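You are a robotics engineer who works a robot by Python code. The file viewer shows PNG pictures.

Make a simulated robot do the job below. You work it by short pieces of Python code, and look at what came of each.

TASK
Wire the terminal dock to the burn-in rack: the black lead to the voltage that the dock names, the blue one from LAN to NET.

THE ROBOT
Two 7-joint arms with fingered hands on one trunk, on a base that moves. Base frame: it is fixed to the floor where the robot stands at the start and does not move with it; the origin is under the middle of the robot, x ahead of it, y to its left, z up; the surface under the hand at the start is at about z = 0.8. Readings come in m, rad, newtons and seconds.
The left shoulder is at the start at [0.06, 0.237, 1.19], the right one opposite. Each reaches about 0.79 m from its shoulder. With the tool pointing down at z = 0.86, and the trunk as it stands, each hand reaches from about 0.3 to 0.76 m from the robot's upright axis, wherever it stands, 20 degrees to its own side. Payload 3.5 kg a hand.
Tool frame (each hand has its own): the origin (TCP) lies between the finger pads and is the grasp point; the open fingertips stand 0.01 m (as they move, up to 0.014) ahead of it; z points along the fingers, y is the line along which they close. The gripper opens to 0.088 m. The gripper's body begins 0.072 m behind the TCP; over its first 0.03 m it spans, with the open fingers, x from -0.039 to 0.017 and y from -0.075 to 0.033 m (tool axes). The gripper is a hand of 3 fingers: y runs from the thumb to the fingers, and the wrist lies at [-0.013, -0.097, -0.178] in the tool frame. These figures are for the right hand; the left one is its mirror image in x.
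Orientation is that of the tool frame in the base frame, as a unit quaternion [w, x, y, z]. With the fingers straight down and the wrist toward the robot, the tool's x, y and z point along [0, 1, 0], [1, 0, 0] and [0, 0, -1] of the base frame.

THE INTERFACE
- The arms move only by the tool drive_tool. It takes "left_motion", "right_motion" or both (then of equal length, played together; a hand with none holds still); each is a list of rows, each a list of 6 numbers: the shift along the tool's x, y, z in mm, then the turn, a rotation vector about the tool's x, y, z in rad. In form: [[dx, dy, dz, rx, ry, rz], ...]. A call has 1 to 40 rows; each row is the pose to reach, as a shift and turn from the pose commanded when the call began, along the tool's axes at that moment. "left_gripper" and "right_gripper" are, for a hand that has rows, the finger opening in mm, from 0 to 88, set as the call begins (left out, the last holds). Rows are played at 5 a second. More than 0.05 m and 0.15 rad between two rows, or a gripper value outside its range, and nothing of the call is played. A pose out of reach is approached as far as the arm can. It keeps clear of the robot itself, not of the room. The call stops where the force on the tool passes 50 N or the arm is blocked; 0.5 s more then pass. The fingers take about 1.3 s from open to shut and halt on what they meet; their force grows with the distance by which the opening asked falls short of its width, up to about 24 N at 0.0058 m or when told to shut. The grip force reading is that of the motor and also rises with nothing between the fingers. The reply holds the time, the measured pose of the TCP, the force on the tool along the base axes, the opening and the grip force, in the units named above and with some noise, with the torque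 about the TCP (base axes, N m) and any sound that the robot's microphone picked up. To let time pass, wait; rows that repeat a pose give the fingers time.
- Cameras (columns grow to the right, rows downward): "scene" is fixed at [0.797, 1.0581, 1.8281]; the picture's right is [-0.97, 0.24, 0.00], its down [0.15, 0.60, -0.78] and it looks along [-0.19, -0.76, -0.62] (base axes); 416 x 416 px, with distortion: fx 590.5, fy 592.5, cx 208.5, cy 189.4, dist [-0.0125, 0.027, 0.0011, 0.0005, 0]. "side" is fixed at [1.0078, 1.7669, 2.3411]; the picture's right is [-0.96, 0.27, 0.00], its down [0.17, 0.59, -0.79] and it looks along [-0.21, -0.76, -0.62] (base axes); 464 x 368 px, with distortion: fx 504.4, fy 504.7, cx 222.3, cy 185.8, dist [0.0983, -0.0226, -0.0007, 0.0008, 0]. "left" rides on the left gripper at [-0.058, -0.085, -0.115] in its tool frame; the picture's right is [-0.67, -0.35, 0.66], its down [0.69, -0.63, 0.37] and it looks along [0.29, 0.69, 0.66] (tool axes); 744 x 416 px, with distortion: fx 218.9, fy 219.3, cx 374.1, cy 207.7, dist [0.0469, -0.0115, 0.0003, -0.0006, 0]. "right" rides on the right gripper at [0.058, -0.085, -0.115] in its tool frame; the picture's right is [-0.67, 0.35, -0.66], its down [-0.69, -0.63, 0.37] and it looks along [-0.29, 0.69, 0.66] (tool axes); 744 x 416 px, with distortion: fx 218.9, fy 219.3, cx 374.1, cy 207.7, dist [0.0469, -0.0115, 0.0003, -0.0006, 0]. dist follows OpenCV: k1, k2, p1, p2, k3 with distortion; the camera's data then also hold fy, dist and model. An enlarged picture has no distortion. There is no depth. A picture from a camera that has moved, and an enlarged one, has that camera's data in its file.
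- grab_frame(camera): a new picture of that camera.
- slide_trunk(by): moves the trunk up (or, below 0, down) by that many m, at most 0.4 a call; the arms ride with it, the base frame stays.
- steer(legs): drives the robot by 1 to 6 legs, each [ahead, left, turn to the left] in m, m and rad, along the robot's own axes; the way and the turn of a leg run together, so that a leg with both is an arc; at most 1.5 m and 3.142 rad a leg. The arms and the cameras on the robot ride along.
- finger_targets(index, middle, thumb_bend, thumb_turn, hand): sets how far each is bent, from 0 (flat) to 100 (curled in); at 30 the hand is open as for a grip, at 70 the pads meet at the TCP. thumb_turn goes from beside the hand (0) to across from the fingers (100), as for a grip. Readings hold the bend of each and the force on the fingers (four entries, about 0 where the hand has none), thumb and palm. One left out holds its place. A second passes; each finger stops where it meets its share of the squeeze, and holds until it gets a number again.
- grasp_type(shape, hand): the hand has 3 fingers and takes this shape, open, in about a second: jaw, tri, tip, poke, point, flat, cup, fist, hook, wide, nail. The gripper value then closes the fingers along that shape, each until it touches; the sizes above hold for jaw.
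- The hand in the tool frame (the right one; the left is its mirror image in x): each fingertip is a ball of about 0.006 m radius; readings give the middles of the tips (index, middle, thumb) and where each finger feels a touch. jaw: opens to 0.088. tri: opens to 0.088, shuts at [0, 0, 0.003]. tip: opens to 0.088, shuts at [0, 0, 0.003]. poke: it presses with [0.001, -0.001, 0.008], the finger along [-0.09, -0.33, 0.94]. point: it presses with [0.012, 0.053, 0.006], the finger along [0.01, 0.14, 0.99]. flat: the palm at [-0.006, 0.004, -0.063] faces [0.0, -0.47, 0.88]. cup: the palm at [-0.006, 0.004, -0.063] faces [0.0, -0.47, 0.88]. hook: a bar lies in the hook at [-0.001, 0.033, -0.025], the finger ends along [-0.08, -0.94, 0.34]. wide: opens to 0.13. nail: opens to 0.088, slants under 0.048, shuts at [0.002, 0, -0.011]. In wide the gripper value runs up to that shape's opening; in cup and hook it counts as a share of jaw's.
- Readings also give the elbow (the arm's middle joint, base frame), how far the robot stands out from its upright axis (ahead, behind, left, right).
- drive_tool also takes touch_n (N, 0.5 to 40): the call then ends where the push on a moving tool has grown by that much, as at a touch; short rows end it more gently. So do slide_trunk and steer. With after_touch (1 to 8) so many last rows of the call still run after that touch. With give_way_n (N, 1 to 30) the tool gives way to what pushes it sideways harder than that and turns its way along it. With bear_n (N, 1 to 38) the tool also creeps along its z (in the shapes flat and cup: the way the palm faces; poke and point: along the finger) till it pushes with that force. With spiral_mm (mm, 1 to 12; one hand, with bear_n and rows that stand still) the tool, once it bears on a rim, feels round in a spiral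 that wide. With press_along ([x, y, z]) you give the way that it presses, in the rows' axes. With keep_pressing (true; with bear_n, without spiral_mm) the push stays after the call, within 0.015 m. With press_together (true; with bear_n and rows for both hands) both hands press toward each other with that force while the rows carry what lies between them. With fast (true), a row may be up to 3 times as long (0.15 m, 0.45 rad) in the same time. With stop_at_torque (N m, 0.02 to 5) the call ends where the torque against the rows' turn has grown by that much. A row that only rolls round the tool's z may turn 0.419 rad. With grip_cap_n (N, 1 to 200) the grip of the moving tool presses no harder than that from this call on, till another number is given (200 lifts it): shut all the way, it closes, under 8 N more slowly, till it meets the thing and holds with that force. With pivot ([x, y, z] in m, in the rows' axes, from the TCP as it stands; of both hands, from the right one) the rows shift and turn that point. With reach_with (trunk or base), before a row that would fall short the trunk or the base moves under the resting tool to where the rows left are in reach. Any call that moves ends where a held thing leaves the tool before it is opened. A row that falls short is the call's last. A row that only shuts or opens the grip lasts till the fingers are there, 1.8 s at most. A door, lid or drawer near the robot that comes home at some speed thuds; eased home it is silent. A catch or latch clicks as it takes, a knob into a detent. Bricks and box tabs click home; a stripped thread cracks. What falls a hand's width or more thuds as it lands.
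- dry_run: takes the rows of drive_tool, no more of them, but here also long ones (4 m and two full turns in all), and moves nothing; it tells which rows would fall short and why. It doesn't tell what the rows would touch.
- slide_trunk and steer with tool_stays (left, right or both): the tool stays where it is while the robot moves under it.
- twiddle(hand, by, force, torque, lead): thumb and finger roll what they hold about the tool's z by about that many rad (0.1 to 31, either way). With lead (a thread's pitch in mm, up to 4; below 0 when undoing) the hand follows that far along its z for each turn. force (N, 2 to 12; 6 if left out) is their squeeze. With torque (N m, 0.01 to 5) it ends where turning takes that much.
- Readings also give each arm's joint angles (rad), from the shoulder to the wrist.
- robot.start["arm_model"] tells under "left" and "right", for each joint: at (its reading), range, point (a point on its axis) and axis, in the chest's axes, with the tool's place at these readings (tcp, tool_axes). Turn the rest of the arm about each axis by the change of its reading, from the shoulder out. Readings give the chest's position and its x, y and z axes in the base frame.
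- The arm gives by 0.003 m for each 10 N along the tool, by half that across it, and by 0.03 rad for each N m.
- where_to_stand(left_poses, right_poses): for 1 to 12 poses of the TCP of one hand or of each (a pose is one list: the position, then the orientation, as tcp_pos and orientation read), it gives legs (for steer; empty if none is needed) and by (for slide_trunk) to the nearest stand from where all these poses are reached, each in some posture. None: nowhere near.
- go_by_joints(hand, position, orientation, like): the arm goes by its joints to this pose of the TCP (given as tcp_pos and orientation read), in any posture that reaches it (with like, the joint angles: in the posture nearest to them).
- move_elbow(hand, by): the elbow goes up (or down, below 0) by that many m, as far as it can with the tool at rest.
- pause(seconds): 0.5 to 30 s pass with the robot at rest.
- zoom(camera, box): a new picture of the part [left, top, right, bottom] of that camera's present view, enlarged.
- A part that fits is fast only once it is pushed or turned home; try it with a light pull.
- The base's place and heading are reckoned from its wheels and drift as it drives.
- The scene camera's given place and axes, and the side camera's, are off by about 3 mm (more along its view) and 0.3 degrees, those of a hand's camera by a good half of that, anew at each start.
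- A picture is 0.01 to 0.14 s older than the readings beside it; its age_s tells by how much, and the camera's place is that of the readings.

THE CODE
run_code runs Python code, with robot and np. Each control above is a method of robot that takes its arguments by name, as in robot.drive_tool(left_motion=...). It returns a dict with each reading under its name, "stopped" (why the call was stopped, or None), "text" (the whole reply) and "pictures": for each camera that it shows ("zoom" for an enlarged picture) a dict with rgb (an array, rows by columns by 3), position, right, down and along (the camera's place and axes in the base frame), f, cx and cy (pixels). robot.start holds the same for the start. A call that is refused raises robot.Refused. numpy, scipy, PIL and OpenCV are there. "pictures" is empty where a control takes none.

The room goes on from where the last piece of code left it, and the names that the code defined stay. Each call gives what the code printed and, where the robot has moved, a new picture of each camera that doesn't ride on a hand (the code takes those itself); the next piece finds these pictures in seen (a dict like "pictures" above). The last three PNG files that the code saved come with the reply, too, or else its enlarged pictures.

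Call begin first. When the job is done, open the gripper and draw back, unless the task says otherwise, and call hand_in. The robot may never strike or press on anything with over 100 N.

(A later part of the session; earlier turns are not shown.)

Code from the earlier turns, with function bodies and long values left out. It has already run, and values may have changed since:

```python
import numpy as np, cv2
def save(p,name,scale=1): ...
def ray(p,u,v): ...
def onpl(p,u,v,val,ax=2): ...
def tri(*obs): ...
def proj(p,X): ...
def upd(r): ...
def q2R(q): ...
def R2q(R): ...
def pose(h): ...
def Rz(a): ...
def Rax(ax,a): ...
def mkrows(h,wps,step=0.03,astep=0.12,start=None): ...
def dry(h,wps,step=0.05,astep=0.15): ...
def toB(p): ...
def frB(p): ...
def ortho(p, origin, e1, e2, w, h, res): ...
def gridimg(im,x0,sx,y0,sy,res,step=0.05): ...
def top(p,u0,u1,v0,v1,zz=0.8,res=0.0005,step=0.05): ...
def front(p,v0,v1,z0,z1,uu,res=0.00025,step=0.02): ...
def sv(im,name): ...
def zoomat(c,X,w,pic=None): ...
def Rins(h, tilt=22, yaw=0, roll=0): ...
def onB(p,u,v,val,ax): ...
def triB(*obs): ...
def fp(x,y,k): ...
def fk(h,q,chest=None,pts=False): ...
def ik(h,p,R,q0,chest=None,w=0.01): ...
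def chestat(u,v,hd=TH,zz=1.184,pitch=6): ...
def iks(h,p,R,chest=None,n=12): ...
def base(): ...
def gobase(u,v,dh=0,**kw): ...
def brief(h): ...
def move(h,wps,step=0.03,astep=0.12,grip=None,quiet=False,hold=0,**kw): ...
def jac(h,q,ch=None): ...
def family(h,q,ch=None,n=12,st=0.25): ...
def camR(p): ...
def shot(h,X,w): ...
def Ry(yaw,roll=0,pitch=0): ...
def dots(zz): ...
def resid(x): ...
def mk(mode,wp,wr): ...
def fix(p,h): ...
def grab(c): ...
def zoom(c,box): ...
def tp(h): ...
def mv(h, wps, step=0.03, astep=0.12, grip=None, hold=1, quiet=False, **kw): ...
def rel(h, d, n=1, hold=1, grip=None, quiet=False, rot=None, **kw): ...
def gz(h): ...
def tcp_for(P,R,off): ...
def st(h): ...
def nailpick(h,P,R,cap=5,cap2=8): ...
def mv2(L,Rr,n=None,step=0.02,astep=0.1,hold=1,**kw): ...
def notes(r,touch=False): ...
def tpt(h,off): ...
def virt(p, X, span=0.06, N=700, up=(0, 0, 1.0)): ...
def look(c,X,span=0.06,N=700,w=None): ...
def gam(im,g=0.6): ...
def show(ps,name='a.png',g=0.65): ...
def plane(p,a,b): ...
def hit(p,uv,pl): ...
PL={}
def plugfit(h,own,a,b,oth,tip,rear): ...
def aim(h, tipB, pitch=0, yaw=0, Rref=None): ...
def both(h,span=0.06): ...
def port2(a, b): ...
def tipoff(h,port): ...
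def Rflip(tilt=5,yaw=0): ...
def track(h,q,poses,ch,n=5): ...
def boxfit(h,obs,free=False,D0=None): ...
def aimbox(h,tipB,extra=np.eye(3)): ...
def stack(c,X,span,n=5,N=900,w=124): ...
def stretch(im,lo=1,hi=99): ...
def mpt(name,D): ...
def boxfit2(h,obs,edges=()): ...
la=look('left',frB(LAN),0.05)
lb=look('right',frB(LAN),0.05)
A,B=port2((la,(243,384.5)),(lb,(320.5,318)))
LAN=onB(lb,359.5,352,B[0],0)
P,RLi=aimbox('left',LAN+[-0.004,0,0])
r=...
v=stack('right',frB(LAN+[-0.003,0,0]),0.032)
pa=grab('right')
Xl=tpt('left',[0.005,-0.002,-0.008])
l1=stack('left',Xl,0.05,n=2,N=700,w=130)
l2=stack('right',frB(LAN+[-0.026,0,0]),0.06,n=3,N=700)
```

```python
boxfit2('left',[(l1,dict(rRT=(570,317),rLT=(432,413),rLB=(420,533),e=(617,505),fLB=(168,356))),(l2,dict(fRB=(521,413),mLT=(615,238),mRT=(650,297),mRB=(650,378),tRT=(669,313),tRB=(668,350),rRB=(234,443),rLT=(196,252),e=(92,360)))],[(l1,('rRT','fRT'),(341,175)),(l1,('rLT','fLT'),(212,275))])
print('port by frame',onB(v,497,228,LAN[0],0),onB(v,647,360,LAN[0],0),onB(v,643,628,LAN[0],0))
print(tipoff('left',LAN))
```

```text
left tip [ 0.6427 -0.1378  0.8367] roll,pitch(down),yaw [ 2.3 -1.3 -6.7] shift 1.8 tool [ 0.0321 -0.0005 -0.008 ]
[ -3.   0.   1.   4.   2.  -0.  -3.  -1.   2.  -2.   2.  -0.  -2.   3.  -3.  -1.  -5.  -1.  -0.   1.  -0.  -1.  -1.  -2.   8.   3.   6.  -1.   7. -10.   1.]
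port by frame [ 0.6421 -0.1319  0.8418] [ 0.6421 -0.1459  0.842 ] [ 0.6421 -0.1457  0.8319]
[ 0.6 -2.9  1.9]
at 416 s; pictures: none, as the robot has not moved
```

```python
r=rel('left',[-0.002,0,0],n=2,hold=4,grip=0,grip_cap_n=30); st('left')
P,RLi=aimbox('left',LAN+[-0.002,0,0])
r=mv('left',[(P,RLi)],step=0.002,astep=0.03,hold=2); print(tipoff('left',LAN)); st('left')
def views():
    global l1,l2,v
    Xl=tpt('left',[0.005,-0.002,-0.008]); l1=stack('left',Xl,0.05,n=2,N=700,w=130); l2=stack('right',frB(LAN+[-0.026,0,0]),0.06,n=3,N=700)
    show([stretch(l1['rgb']),stretch(l2['rgb'])],'a.png',0.8)
    v=stack('right',frB(LAN+[-0.003,0,0]),0.032); sv(stretch(v['rgb']),'b.png')
views()
```

```text
left t 417.7 B [ 0.6094 -0.1348  0.8274] F [ 0.  -0.1 -0. ] gap 0.0089 ff 10.7 [9.2, 0.0, 0.0, 0.0, 8.8, 0.0] stop None
left gap 0.0089 ff 10.7 [9.2, 0.0, 0.0, 0.0, 8.8, 0.0] [-0.0045, 0.009, -0.0094] [-0.0005, -0.0133, -0.0122]
left t 419.3 B [ 0.6077 -0.1386  0.8253] err [-0.8 -1.7 -0.3] [-0.06 -0.15  0.08] F [-0.1 -0.5 -0.4] gap 0.0089 ff 11.3 stop None
[-2.8 -1.6 -0.3]
left gap 0.0089 ff 11.3 [9.7, 0.1, 0.0, 0.1, 9.6, 0.1] [-0.0045, 0.009, -0.0094] [-0.0016, -0.0128, -0.0106]
at 419 s; pictures: scene, side, a.png, b.png
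```

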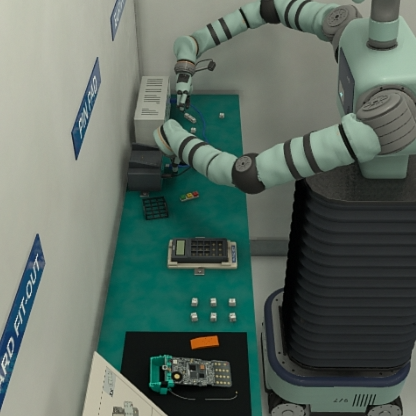

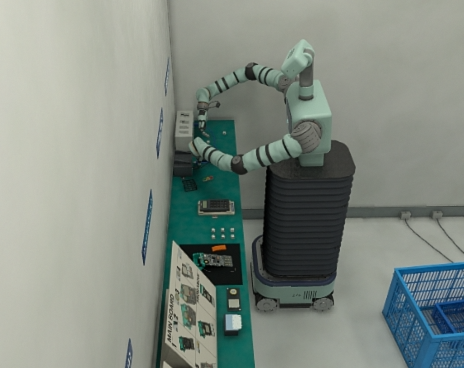

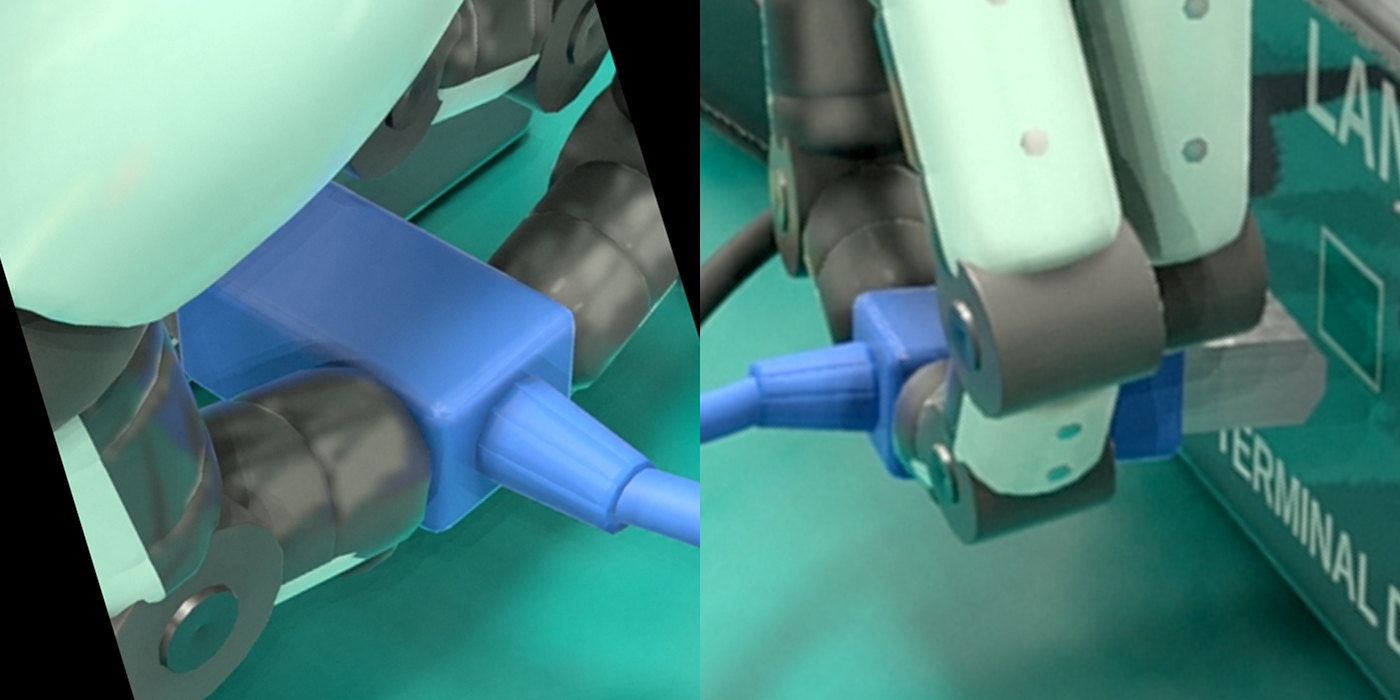

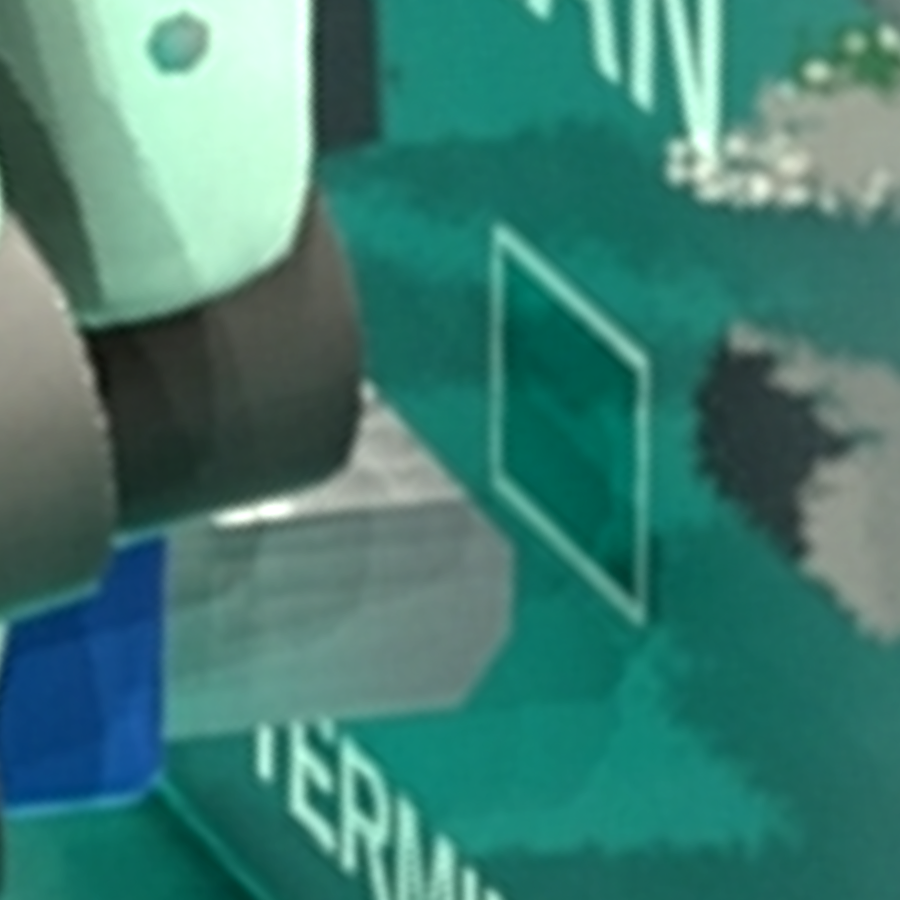

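```python
boxfit2('left',[(l1,dict(rRT=(577,311),rLT=(440,413),rLB=(433,538),e=(629,500),fLB=(181,372))),(l2,dict(fRB=(481,457),mLT=(567,292),mRT=(608,341),mRB=(607,424),tRT=(627,358),tRB=(626,393),rRB=(196,480),rLT=(152,293),e=(52,397)))],[(l1,('rRT','fRT'),(333,182)),(l1,('rLT','fLT'),(212,283))])
print(tipoff('left',LAN)); pc=onB(v,570.5,425,LAN[1],1); print('port on right ray at v',pc)
def mirror(v,real,mir,u0):
    # point whose image is real and whose mirror image in the plane u=u0 is mir
    o,d1=ray(v,*real);_,d2=ray(v,*mir); o=toB(o);d1=toB(d1);d2=toB(d2)
    o2=o.copy();o2[0]=2*u0-o[0];d2[0]*=-1
    t=np.linalg.lstsq(np.array([d1,-d2]).T,o2-o,rcond=None)[0]; return o+t[0]*d1
print((mirror(v,(513,587),(804,523),pc[0])+[0,0.0053,0]-pc)*1000)
```

```text
left tip [ 0.6384 -0.1383  0.833 ] roll,pitch(down),yaw [ 0.1  1.9 -2.4] shift 1.6 tool [ 0.031   0.0012 -0.0064]
[-4.  3. -1.  4.  5. -2. -3. -3.  5.  1.  1. -1. -2. -2. -1. -1. -5. -2.  0.  1. -1.  2. -1. -0.  8.  3.  5. -1.  2. -6.  0.]
[-3.7 -3.4 -1.8]
port on right ray at v [ 0.6437 -0.1349  0.8351]
[-5.5724 -3.1842 -2.0028]
at 419 s; pictures: none, as the robot has not moved
```

```python
r=rel('left',[0.002,0.0032,0.0019],n=4,hold=3,rot=[0,-1.5,2],pivot=[float(x) for x in PL['left'][0]]); st('left')
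views()
```

```text
left t 421.0 B [ 0.6104 -0.1355  0.826 ] F [-0.2 -0.1  0.2] gap 0.0085 ff 10.8 [10.6, 0.0, 0.1, 0.0, 10.5, 0.1] stop None
left gap 0.0085 ff 10.8 [10.6, 0.0, 0.1, 0.0, 10.5, 0.1] [-0.0031, 0.0087, -0.0099] [-0.0035, -0.0136, -0.0114]
at 421 s; pictures: scene, side, a.png, b.png
```

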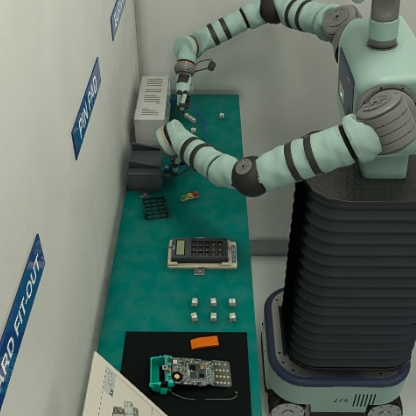

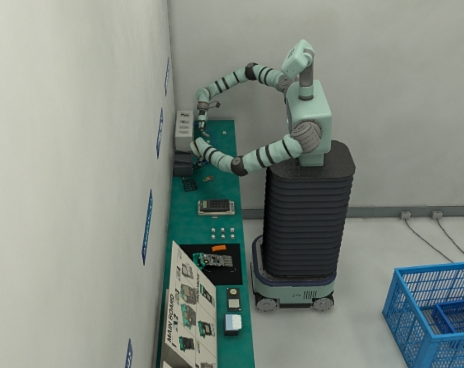

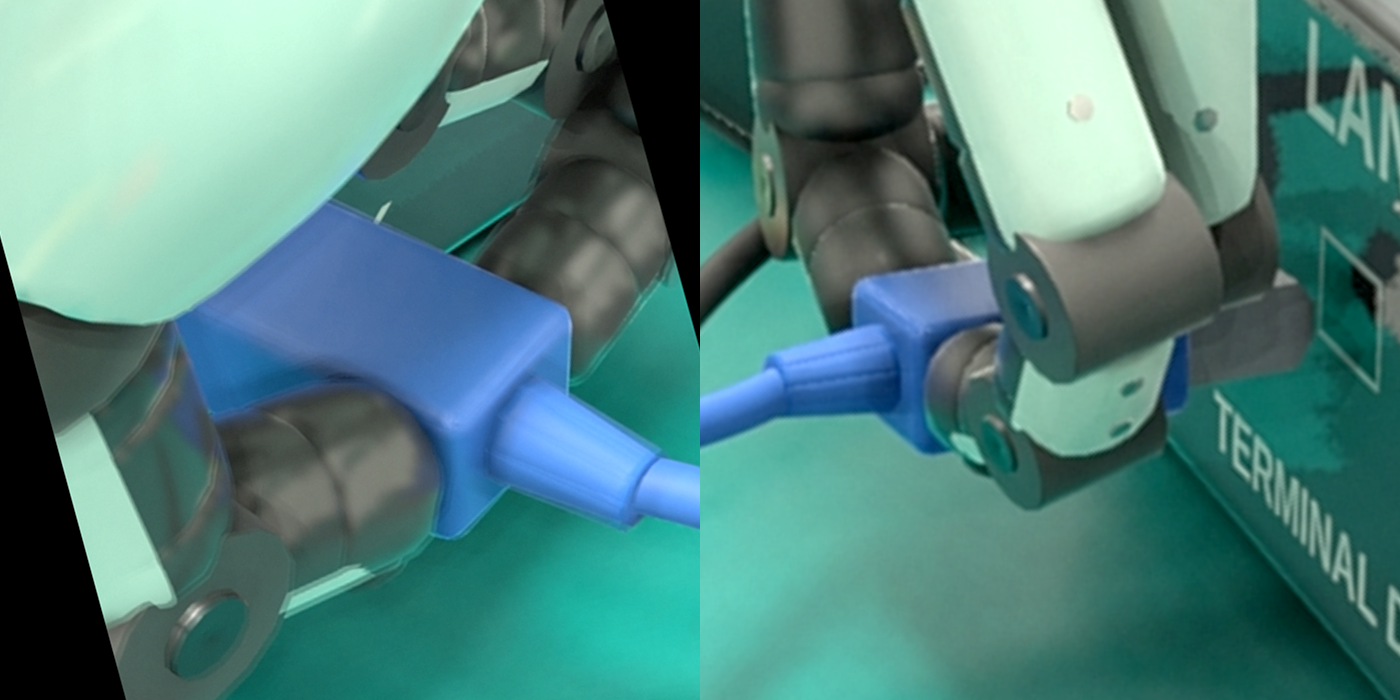

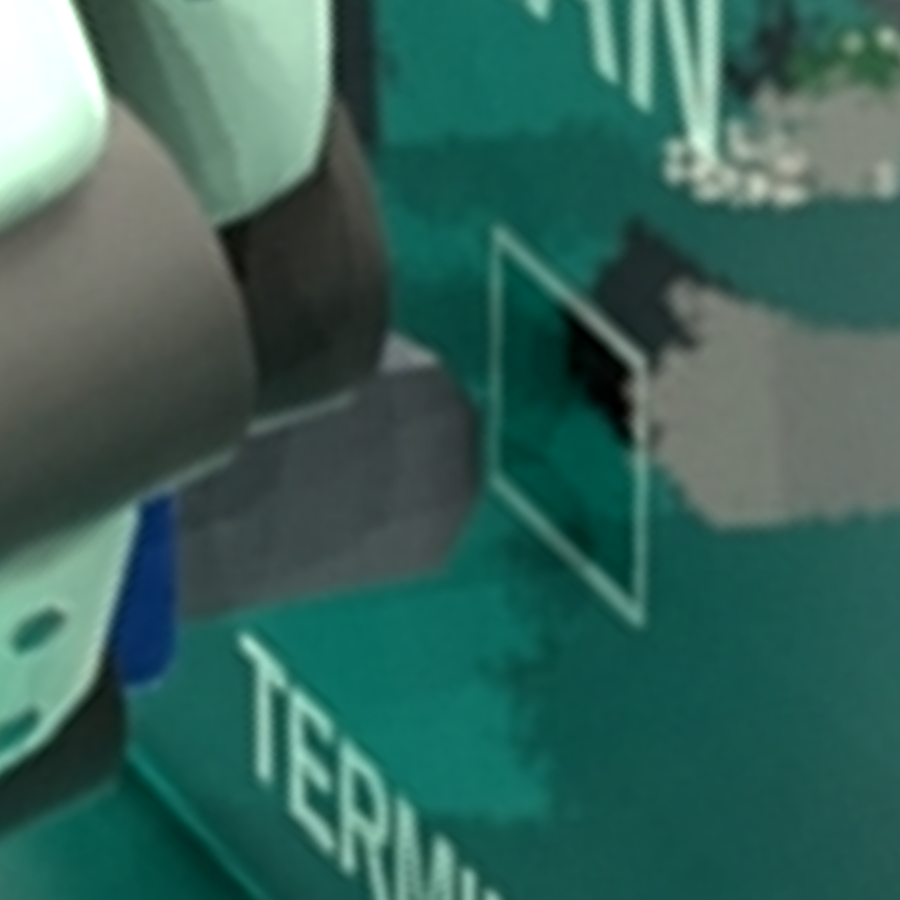

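```python
ims=[]
for i in range(4):
    ims.append(cv2.resize(look('right',frB(LAN+[-0.024,0,0]),0.06)['rgb'],(350,350)))
    r=upd(robot.pause(seconds=1.0)); st('left'); print(r['left_bend'],toB(r['left_mean force']) if 'left_mean force' in r else '')
views(); show(ims,'c.png',0.6)
```

```text
left gap 0.0091 ff 10.7 [10.7, 0.1, 0.1, 0.0, 10.8, 0.1] [-0.0034, 0.0087, -0.011] [-0.0035, -0.0133, -0.0118]
[74.0, 100.0, 50.0, 100.0] [-0.0093 -0.0849 -0.13  ]
left gap 0.0091 ff 11.0 [10.8, 0.1, 0.0, 0.0, 10.7, 0.0] [-0.0034, 0.0087, -0.011] [-0.0035, -0.0133, -0.0118]
[74.0, 100.0, 50.0, 100.0] [-0.0505 -0.0851 -0.13  ]
left gap 0.0091 ff 10.8 [10.6, 0.1, 0.1, 0.1, 10.6, 0.0] [-0.0034, 0.0087, -0.011] [-0.0035, -0.0133, -0.0118]
[74.0, 100.0, 50.0, 100.0] [-0.0612  0.1186 -0.16  ]
left gap 0.0089 ff 11.0 [9.6, 0.0, 0.0, 0.0, 9.5, 0.1] [-0.0042, 0.0095, -0.0116] [-0.0034, -0.013, -0.0114]
[74.0, 100.0, 50.0, 100.0] [-0.1492 -0.2651 -0.4   ]
at 425 s; pictures: scene, side, a.png, b.png, c.png
```

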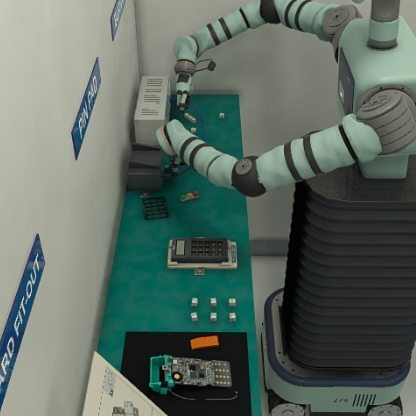

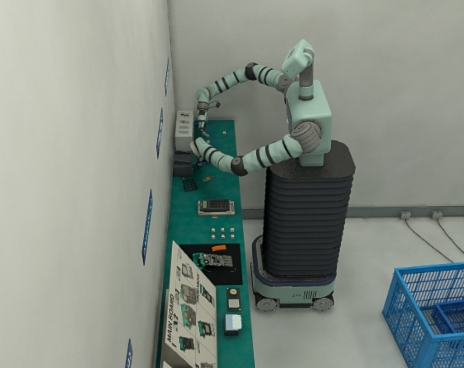

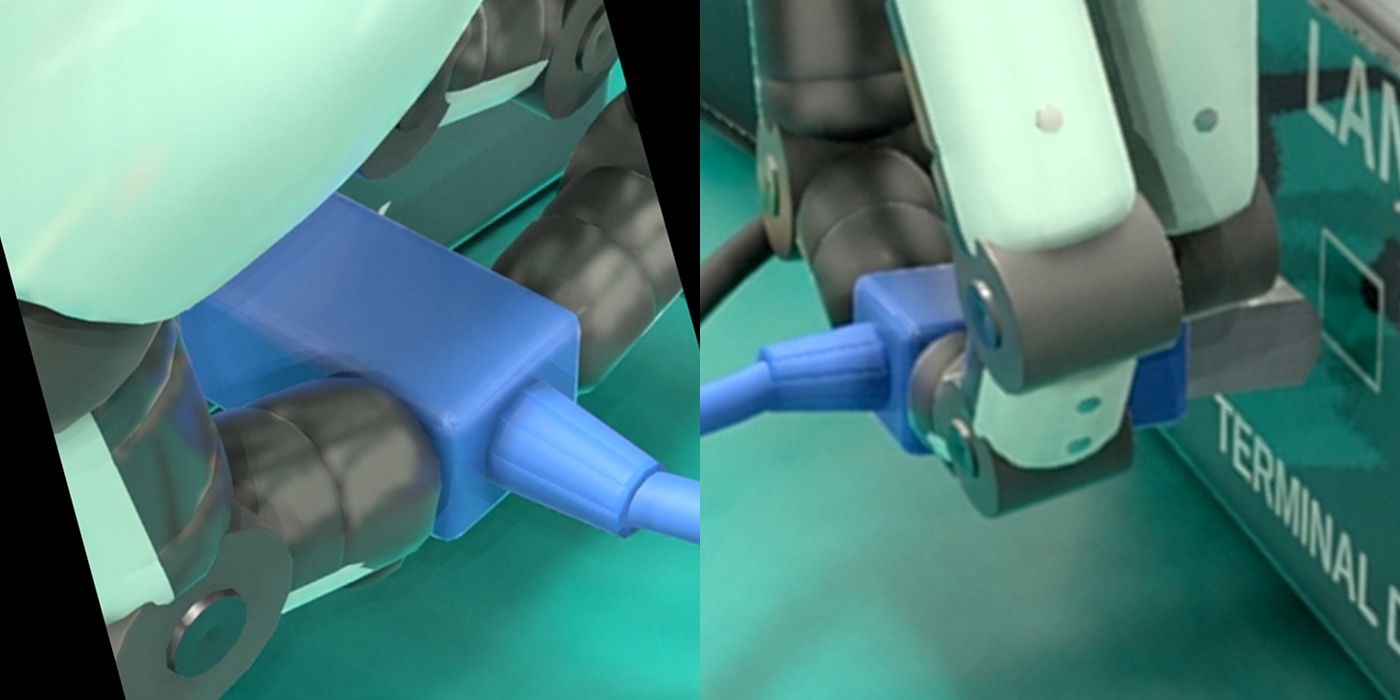

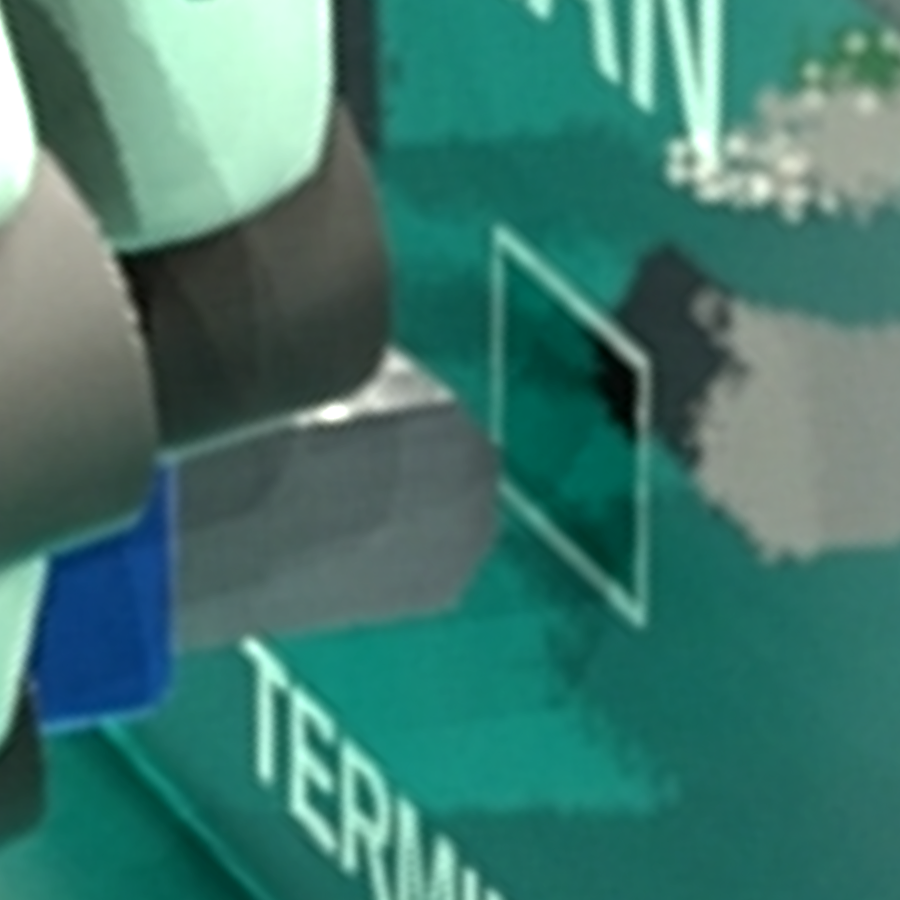

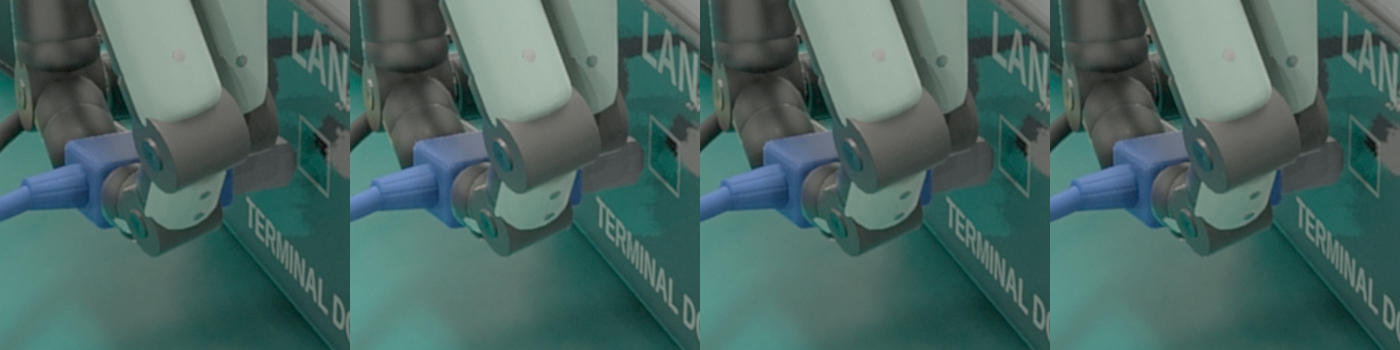

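```python
def relpath(h,ds,hold=2,**kw):
    p,R=pose(h); rows=[[float(x) for x in R.T@frB(d)*1000]+[0,0,0] for d in ds]; rows+=[rows[-1]]*hold
    r=upd(robot.drive_tool(**{h+'_motion':rows},**kw)); F=r.get(h+'_mean force',r[h+'_ft_force'])
    print(h,'t',r['time'],'B',toB(tp(h)[0]),'F',toB(F).round(1),r['stopped']); notes(r); return r
r=relpath('left',[[0.001,-0.0015,0],[0.0025,-0.0015,0],[0.004,-0.0015,0],[0.0055,-0.0015,0],[0.007,-0.0015,0]],touch_n=6); st('left')
views()
```

```text
left t 426.7 B [ 0.6168 -0.1369  0.8253] F [-0.8 -0.1  0.3] None
left gap 0.0089 ff 10.8 [9.7, 0.0, 0.1, 0.0, 9.8, 0.0] [-0.0042, 0.0095, -0.0116] [-0.0034, -0.013, -0.0114]
at 427 s; pictures: scene, side, a.png, b.png
```

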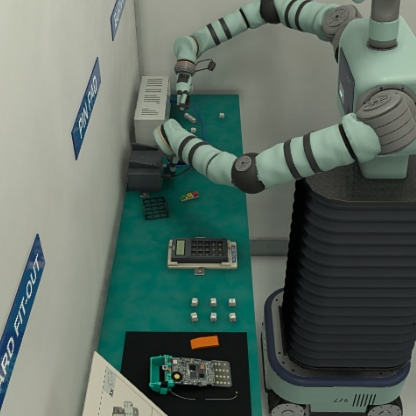

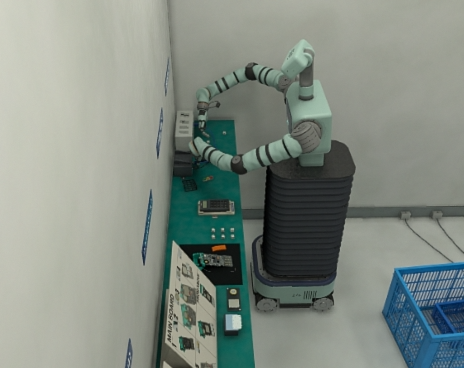

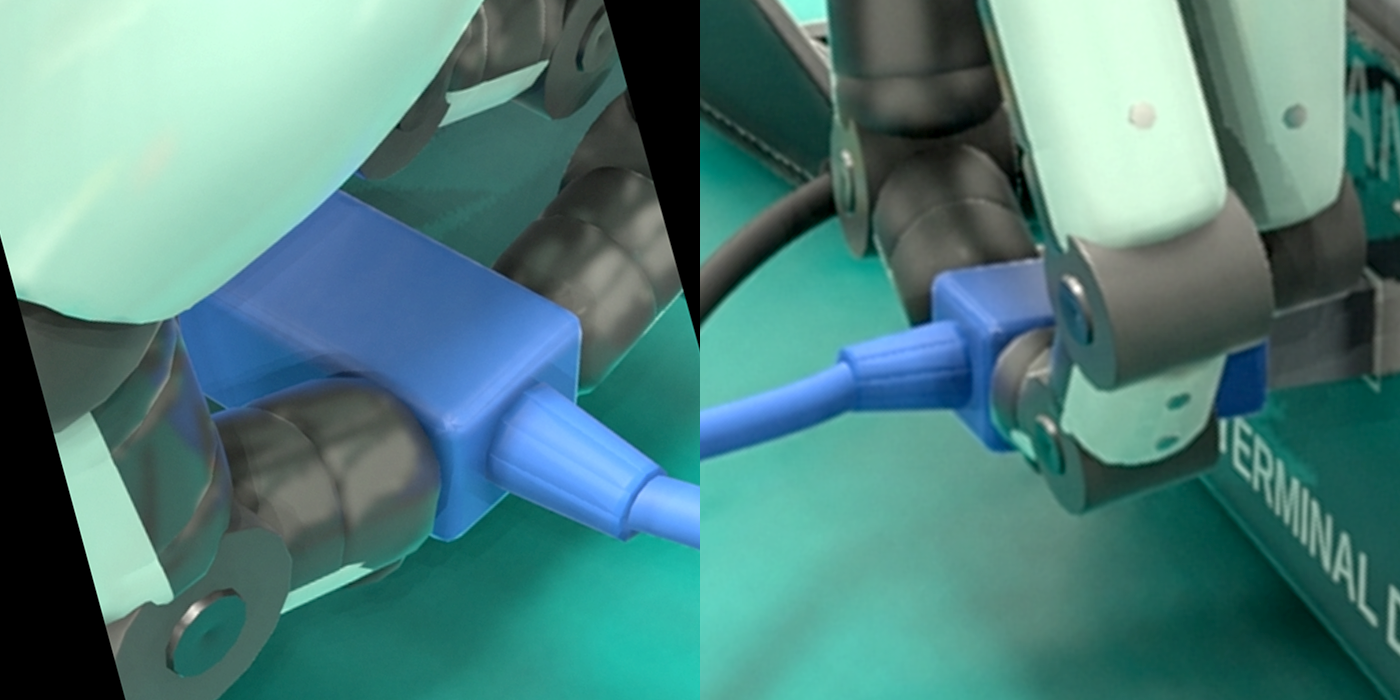

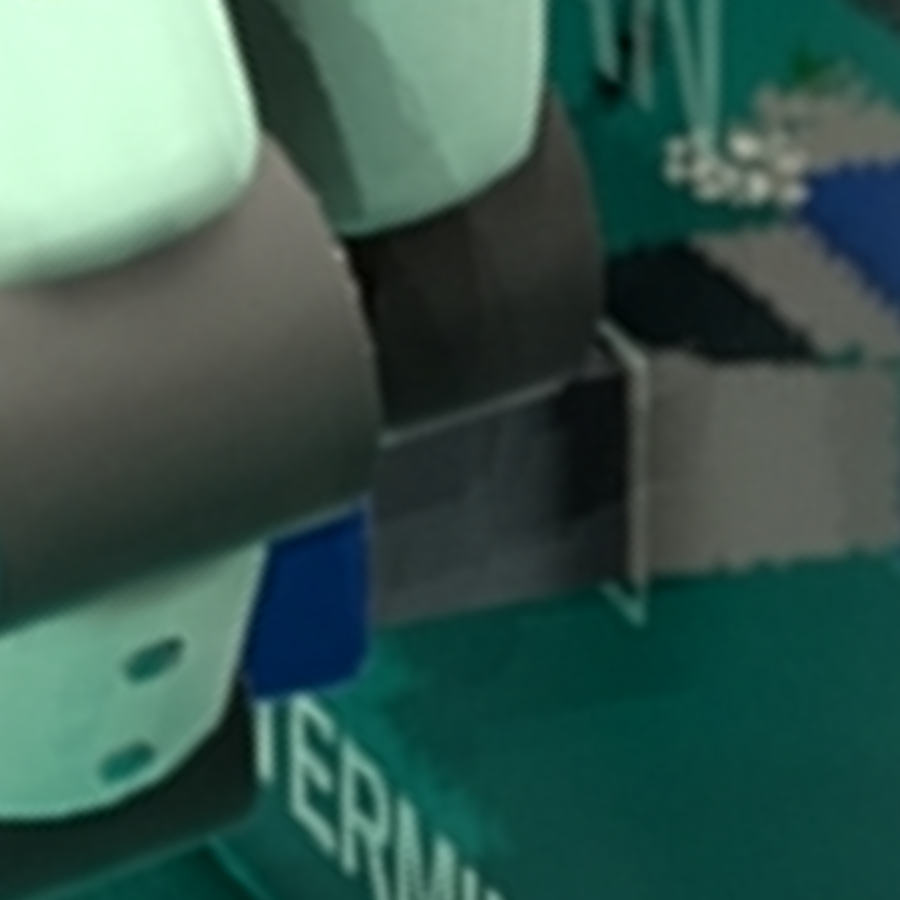

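```python
r=rel('left',[0.004,0,0.0002],n=3,hold=2)
snap=False
if abs(toB(r['left_mean force'])[0])<10:
    r=rel('left',[0.0015,0,0.0005],n=5,hold=2,rot=[0,-11,0],pivot=[-0.0035,-0.002,-0.010]); snap='heard' in r['text']
    for i in range(8):
        if snap or r['stopped'] or abs(toB(r['left_mean force'])[0])>14: break
        r=rel('left',[0.0015,0,0],n=2,hold=2); snap='heard' in r['text']
views(); st('left'); print(snap)
```

```text
left t 427.8 B [ 0.62   -0.1389  0.827 ] F [-5.  -1.1 -0.3] gap 0.0089 ff 24.4 [20.3, 0.0, 0.0, 0.1, 18.7, 0.0] stop None
left t 429.5 B [ 0.6226 -0.138   0.8276] F [-4.3 -2.  -2.5] gap 0.0085 ff 24.0 [21.1, 0.1, 0.0, 0.0, 19.5, 0.1] stop None
left t 430.4 B [ 0.6246 -0.1377  0.8273] F [-7.4 -1.9 -1.3] gap 0.0078 ff 23.8 [21.2, 0.0, 0.0, 0.1, 20.5, 0.0] stop None
left t 431.3 B [ 0.6252 -0.1379  0.8276] F [-8.5 -0.2 -1.2] gap 0.0077 ff 23.2 [22.1, 0.1, 0.0, 0.0, 21.3, 0.1] stop None
left t 432.2 B [ 0.6256 -0.1389  0.8276] F [-11.1  -0.7  -1.7] gap 0.0079 ff 24.3 [22.3, 0.0, 0.0, 0.0, 23.0, 0.0] stop None
left t 433.1 B [ 0.6259 -0.1389  0.8276] F [-12.6   0.1  -1.6] gap 0.0079 ff 24.0 [22.0, 0.1, 0.0, 0.0, 23.4, 0.1] stop None
left t 434.0 B [ 0.6265 -0.1384  0.8279] F [-15.9  -0.2  -2.2] gap 0.0083 ff 24.0 [22.1, 0.0, 0.0, 0.1, 24.0, 0.0] stop None
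left gap 0.0083 ff 24.0 [22.1, 0.0, 0.0, 0.1, 24.0, 0.0] [-0.0023, 0.0089, -0.0113] [-0.0045, -0.0139, -0.0113]
False
at 434 s; pictures: scene, side, a.png, b.png
```

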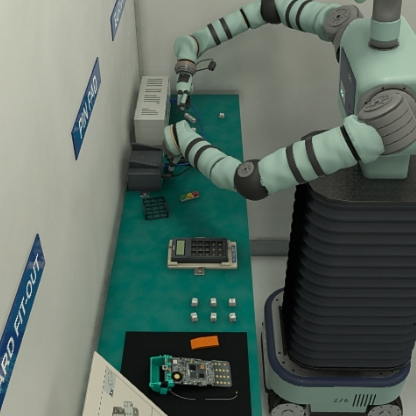

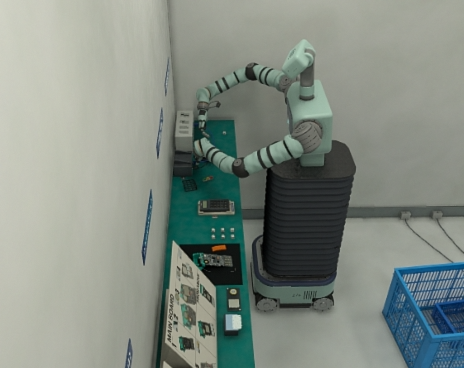

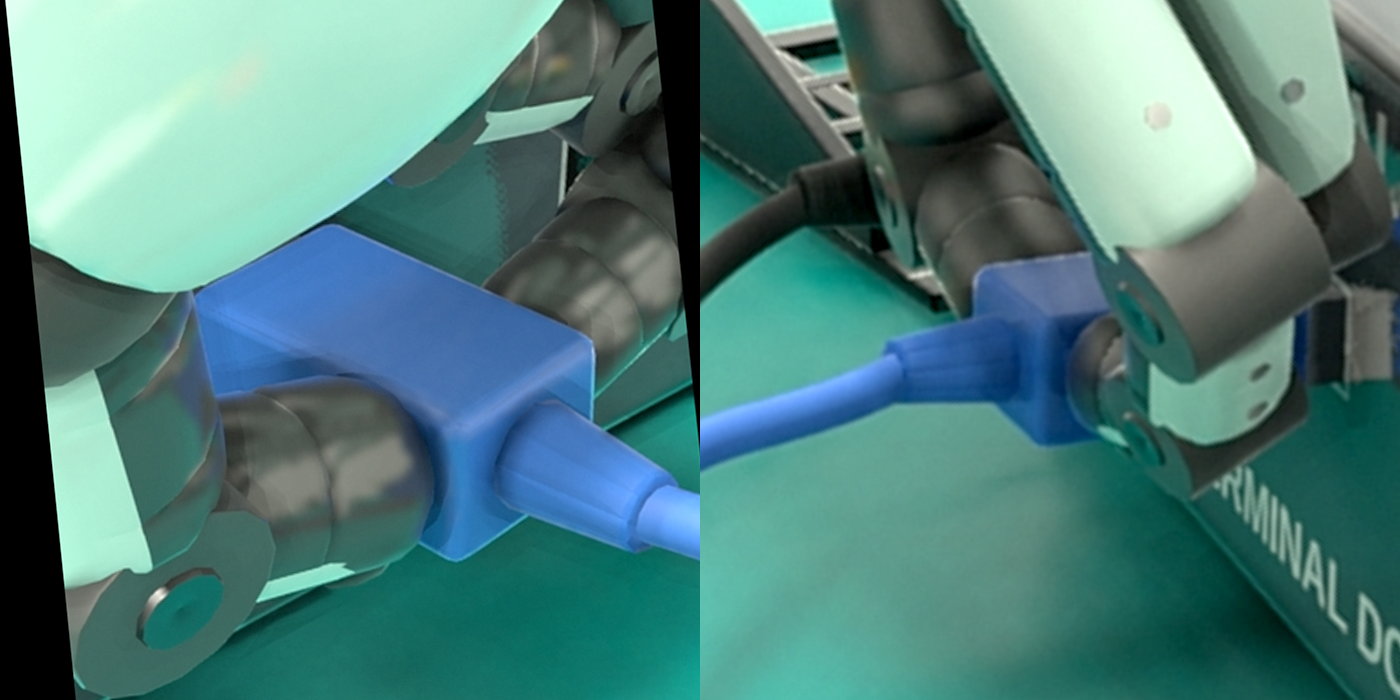

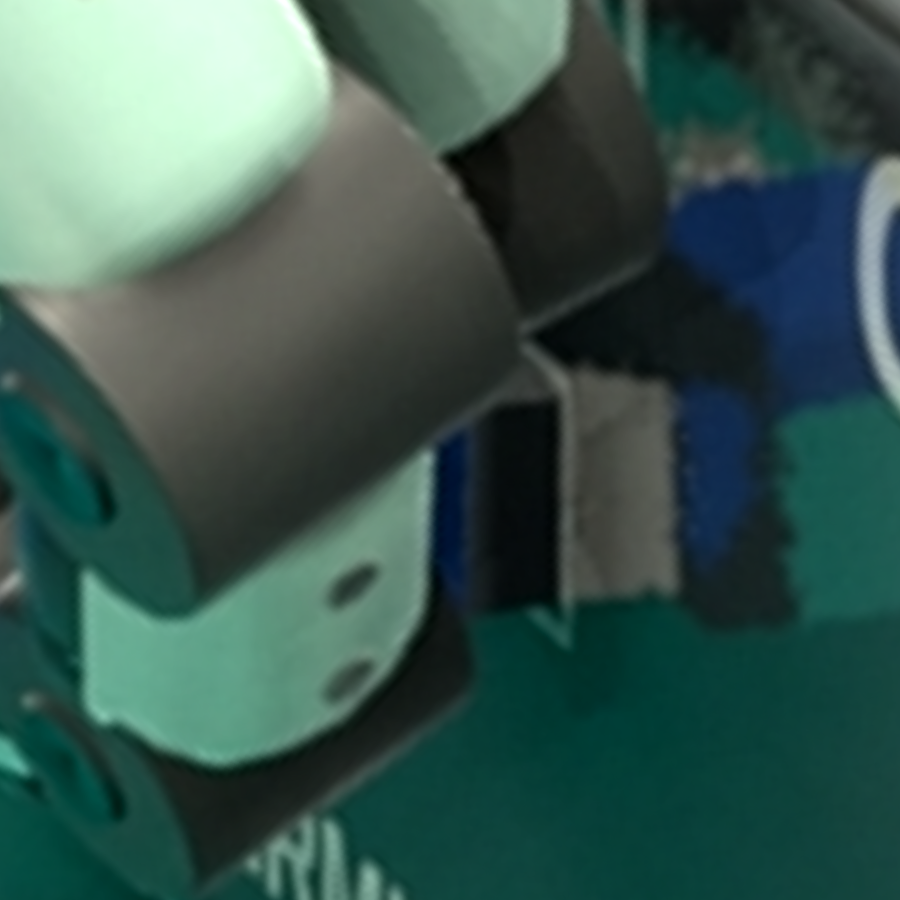

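```python
r=rel('left',[0.001,0.0008,0],n=3,hold=2,rot=[0,-3,0],pivot=[-0.0035,-0.002,-0.010]); snap='heard' in r['text']
for i in range(5):
    if snap or r['stopped'] or abs(toB(r['left_mean force'])[0])>21: break
    r=rel('left',[0.001,0,0],n=1,hold=2); snap='heard' in r['text']
views(); st('left'); print(snap)
```

```text
left t 435.1 B [ 0.6281 -0.1381  0.829 ] F [-15.6  -1.6  -3.2] gap 0.0083 ff 24.1 [23.0, 0.0, 0.0, 0.0, 23.0, 0.0] stop None
left t 435.8 B [ 0.6299 -0.1373  0.8274] F [-13.6  -0.6  -2.7] gap 0.0083 ff 23.9 [22.3, 0.0, 0.1, 0.0, 22.8, 0.0] stop None
left t 436.5 B [ 0.6308 -0.1372  0.828 ] F [-12.5  -0.3  -2.4] gap 0.0083 ff 23.8 [22.5, 0.1, 0.0, 0.0, 22.9, 0.1] stop None
  >> heard: snap
left gap 0.0083 ff 23.8 [22.5, 0.1, 0.0, 0.0, 22.9, 0.1] [-0.0023, 0.0089, -0.0113] [-0.0021, -0.0133, -0.0121]
True
at 437 s; pictures: scene, side, a.png, b.png
```

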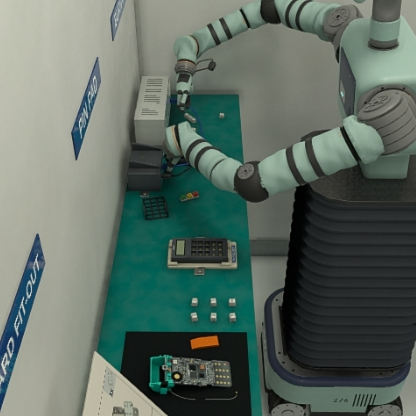

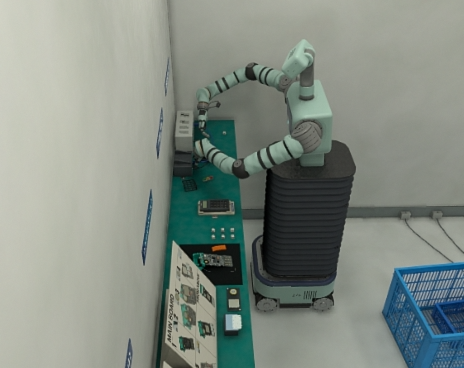

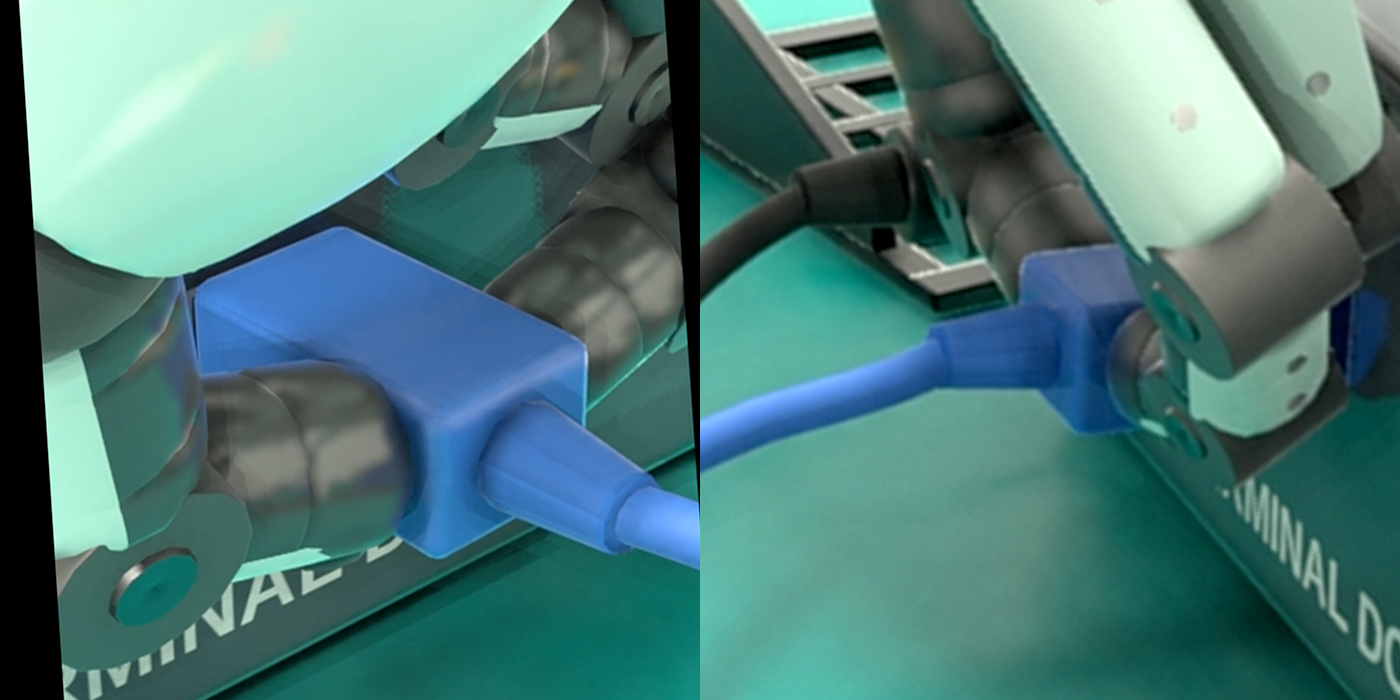

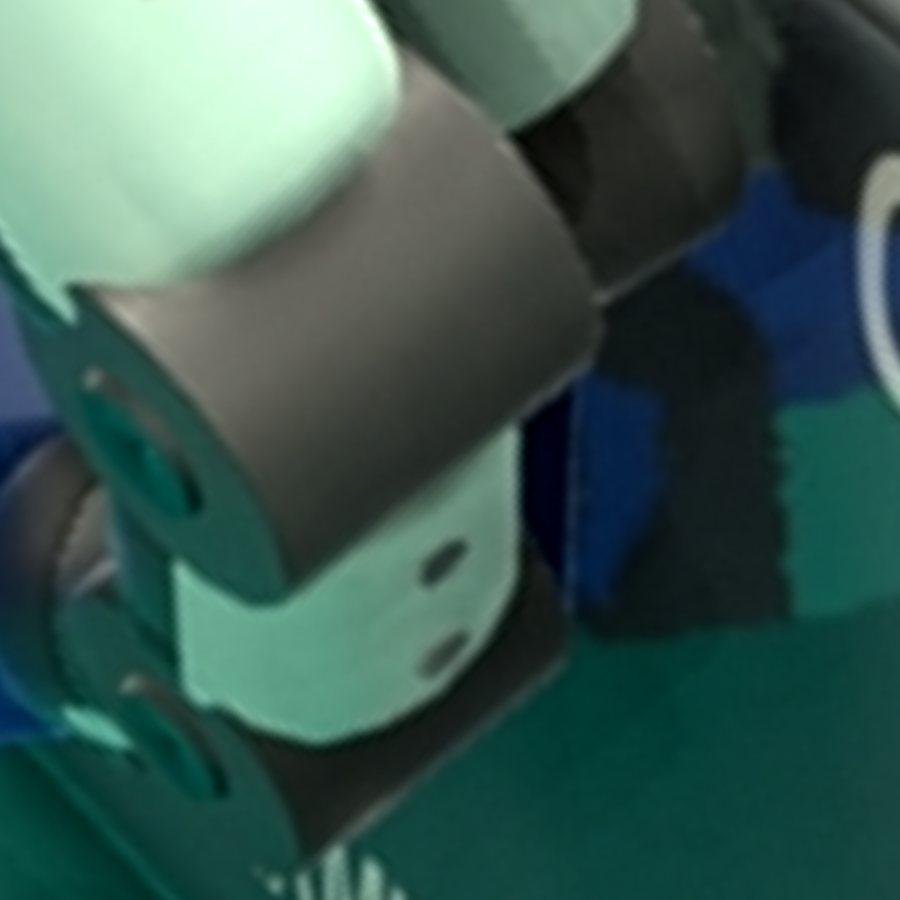

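```python
r=rel('left',[0.001,0,0],n=1,hold=2)
for i in range(10):
    r=rel('left',[-0.002 if i<2 else -0.001,0,-0.0003 if i<2 else 0],n=1,hold=3)
    if toB(r['left_mean force'])[0]>1.2: break
r=rel('left',[0.0005,0,0],hold=6,grip=19)
r=rel('left',[-0.004,0,0.016],n=5,hold=1,touch_n=3)
if not r['stopped']:
    r=rel('left',[-0.03,0.0,0.05],n=4,hold=1)
c=look('right',frB(LAN+[-0.018,0.01,0]),0.08); d=look('left',frB(LAN+[-0.018,0.02,0]),0.1,w=200); show([d,c],'a.png',0.75)
```

```text
left t 437.2 B [ 0.6311 -0.1373  0.8279] F [-14.8  -0.4  -3.1] gap 0.0085 ff 24.0 [22.7, 0.1, 0.0, 0.0, 23.2, 0.0] stop None
left t 438.1 B [ 0.631  -0.1372  0.8278] F [-12.    0.1  -2.3] gap 0.0085 ff 23.8 [22.0, 0.1, 0.1, 0.1, 23.3, 0.0] stop None
left t 439.0 B [ 0.6303 -0.137   0.8276] F [-6.5  0.8 -1.5] gap 0.0085 ff 23.6 [21.8, 0.0, 0.0, 0.0, 23.0, 0.0] stop None
left t 439.9 B [ 0.6305 -0.1365  0.8275] F [-5.5  0.6 -1.1] gap 0.0085 ff 23.4 [21.8, 0.0, 0.0, 0.1, 22.9, 0.0] stop None
left t 440.9 B [ 0.63   -0.1363  0.8274] F [-3.   0.5 -1.2] gap 0.0081 ff 24.0 [22.1, 0.0, 0.1, 0.1, 23.0, 0.1] stop None
left t 442.2 B [ 0.6301 -0.1365  0.8254] F [ 0.4  0.9 -0.6] gap 0.0081 ff 23.0 [17.3, 0.1, 0.0, 0.0, 17.5, 0.1] stop None
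left t 443.5 B [ 0.63   -0.1368  0.8254] F [ 1.6  0.  -0.3] gap 0.0091 ff 18.3 [15.5, 0.0, 0.0, 0.0, 14.9, 0.0] stop None
left t 445.8 B [ 0.629 -0.137  0.827] F [-0.3 -2.6  0.3] gap 0.0213 ff 0.0 [0.0, 0.0, 0.1, 0.1, 3.0, 0.0] stop None
left t 447.3 B [ 0.6249 -0.1371  0.8432] F [ 0.4  0.5 -0.3] gap 0.0185 ff 0.0 [0.1, 0.1, 0.0, 0.0, 0.1, 0.1] stop None
left t 448.6 B [ 0.5951 -0.1353  0.8934] F [ 0.8 -0.1 -0.4] gap 0.0185 ff 0.1 [0.1, 0.0, 0.1, 0.0, 0.0, 0.0] stop None
at 449 s; pictures: scene, side, a.png
```

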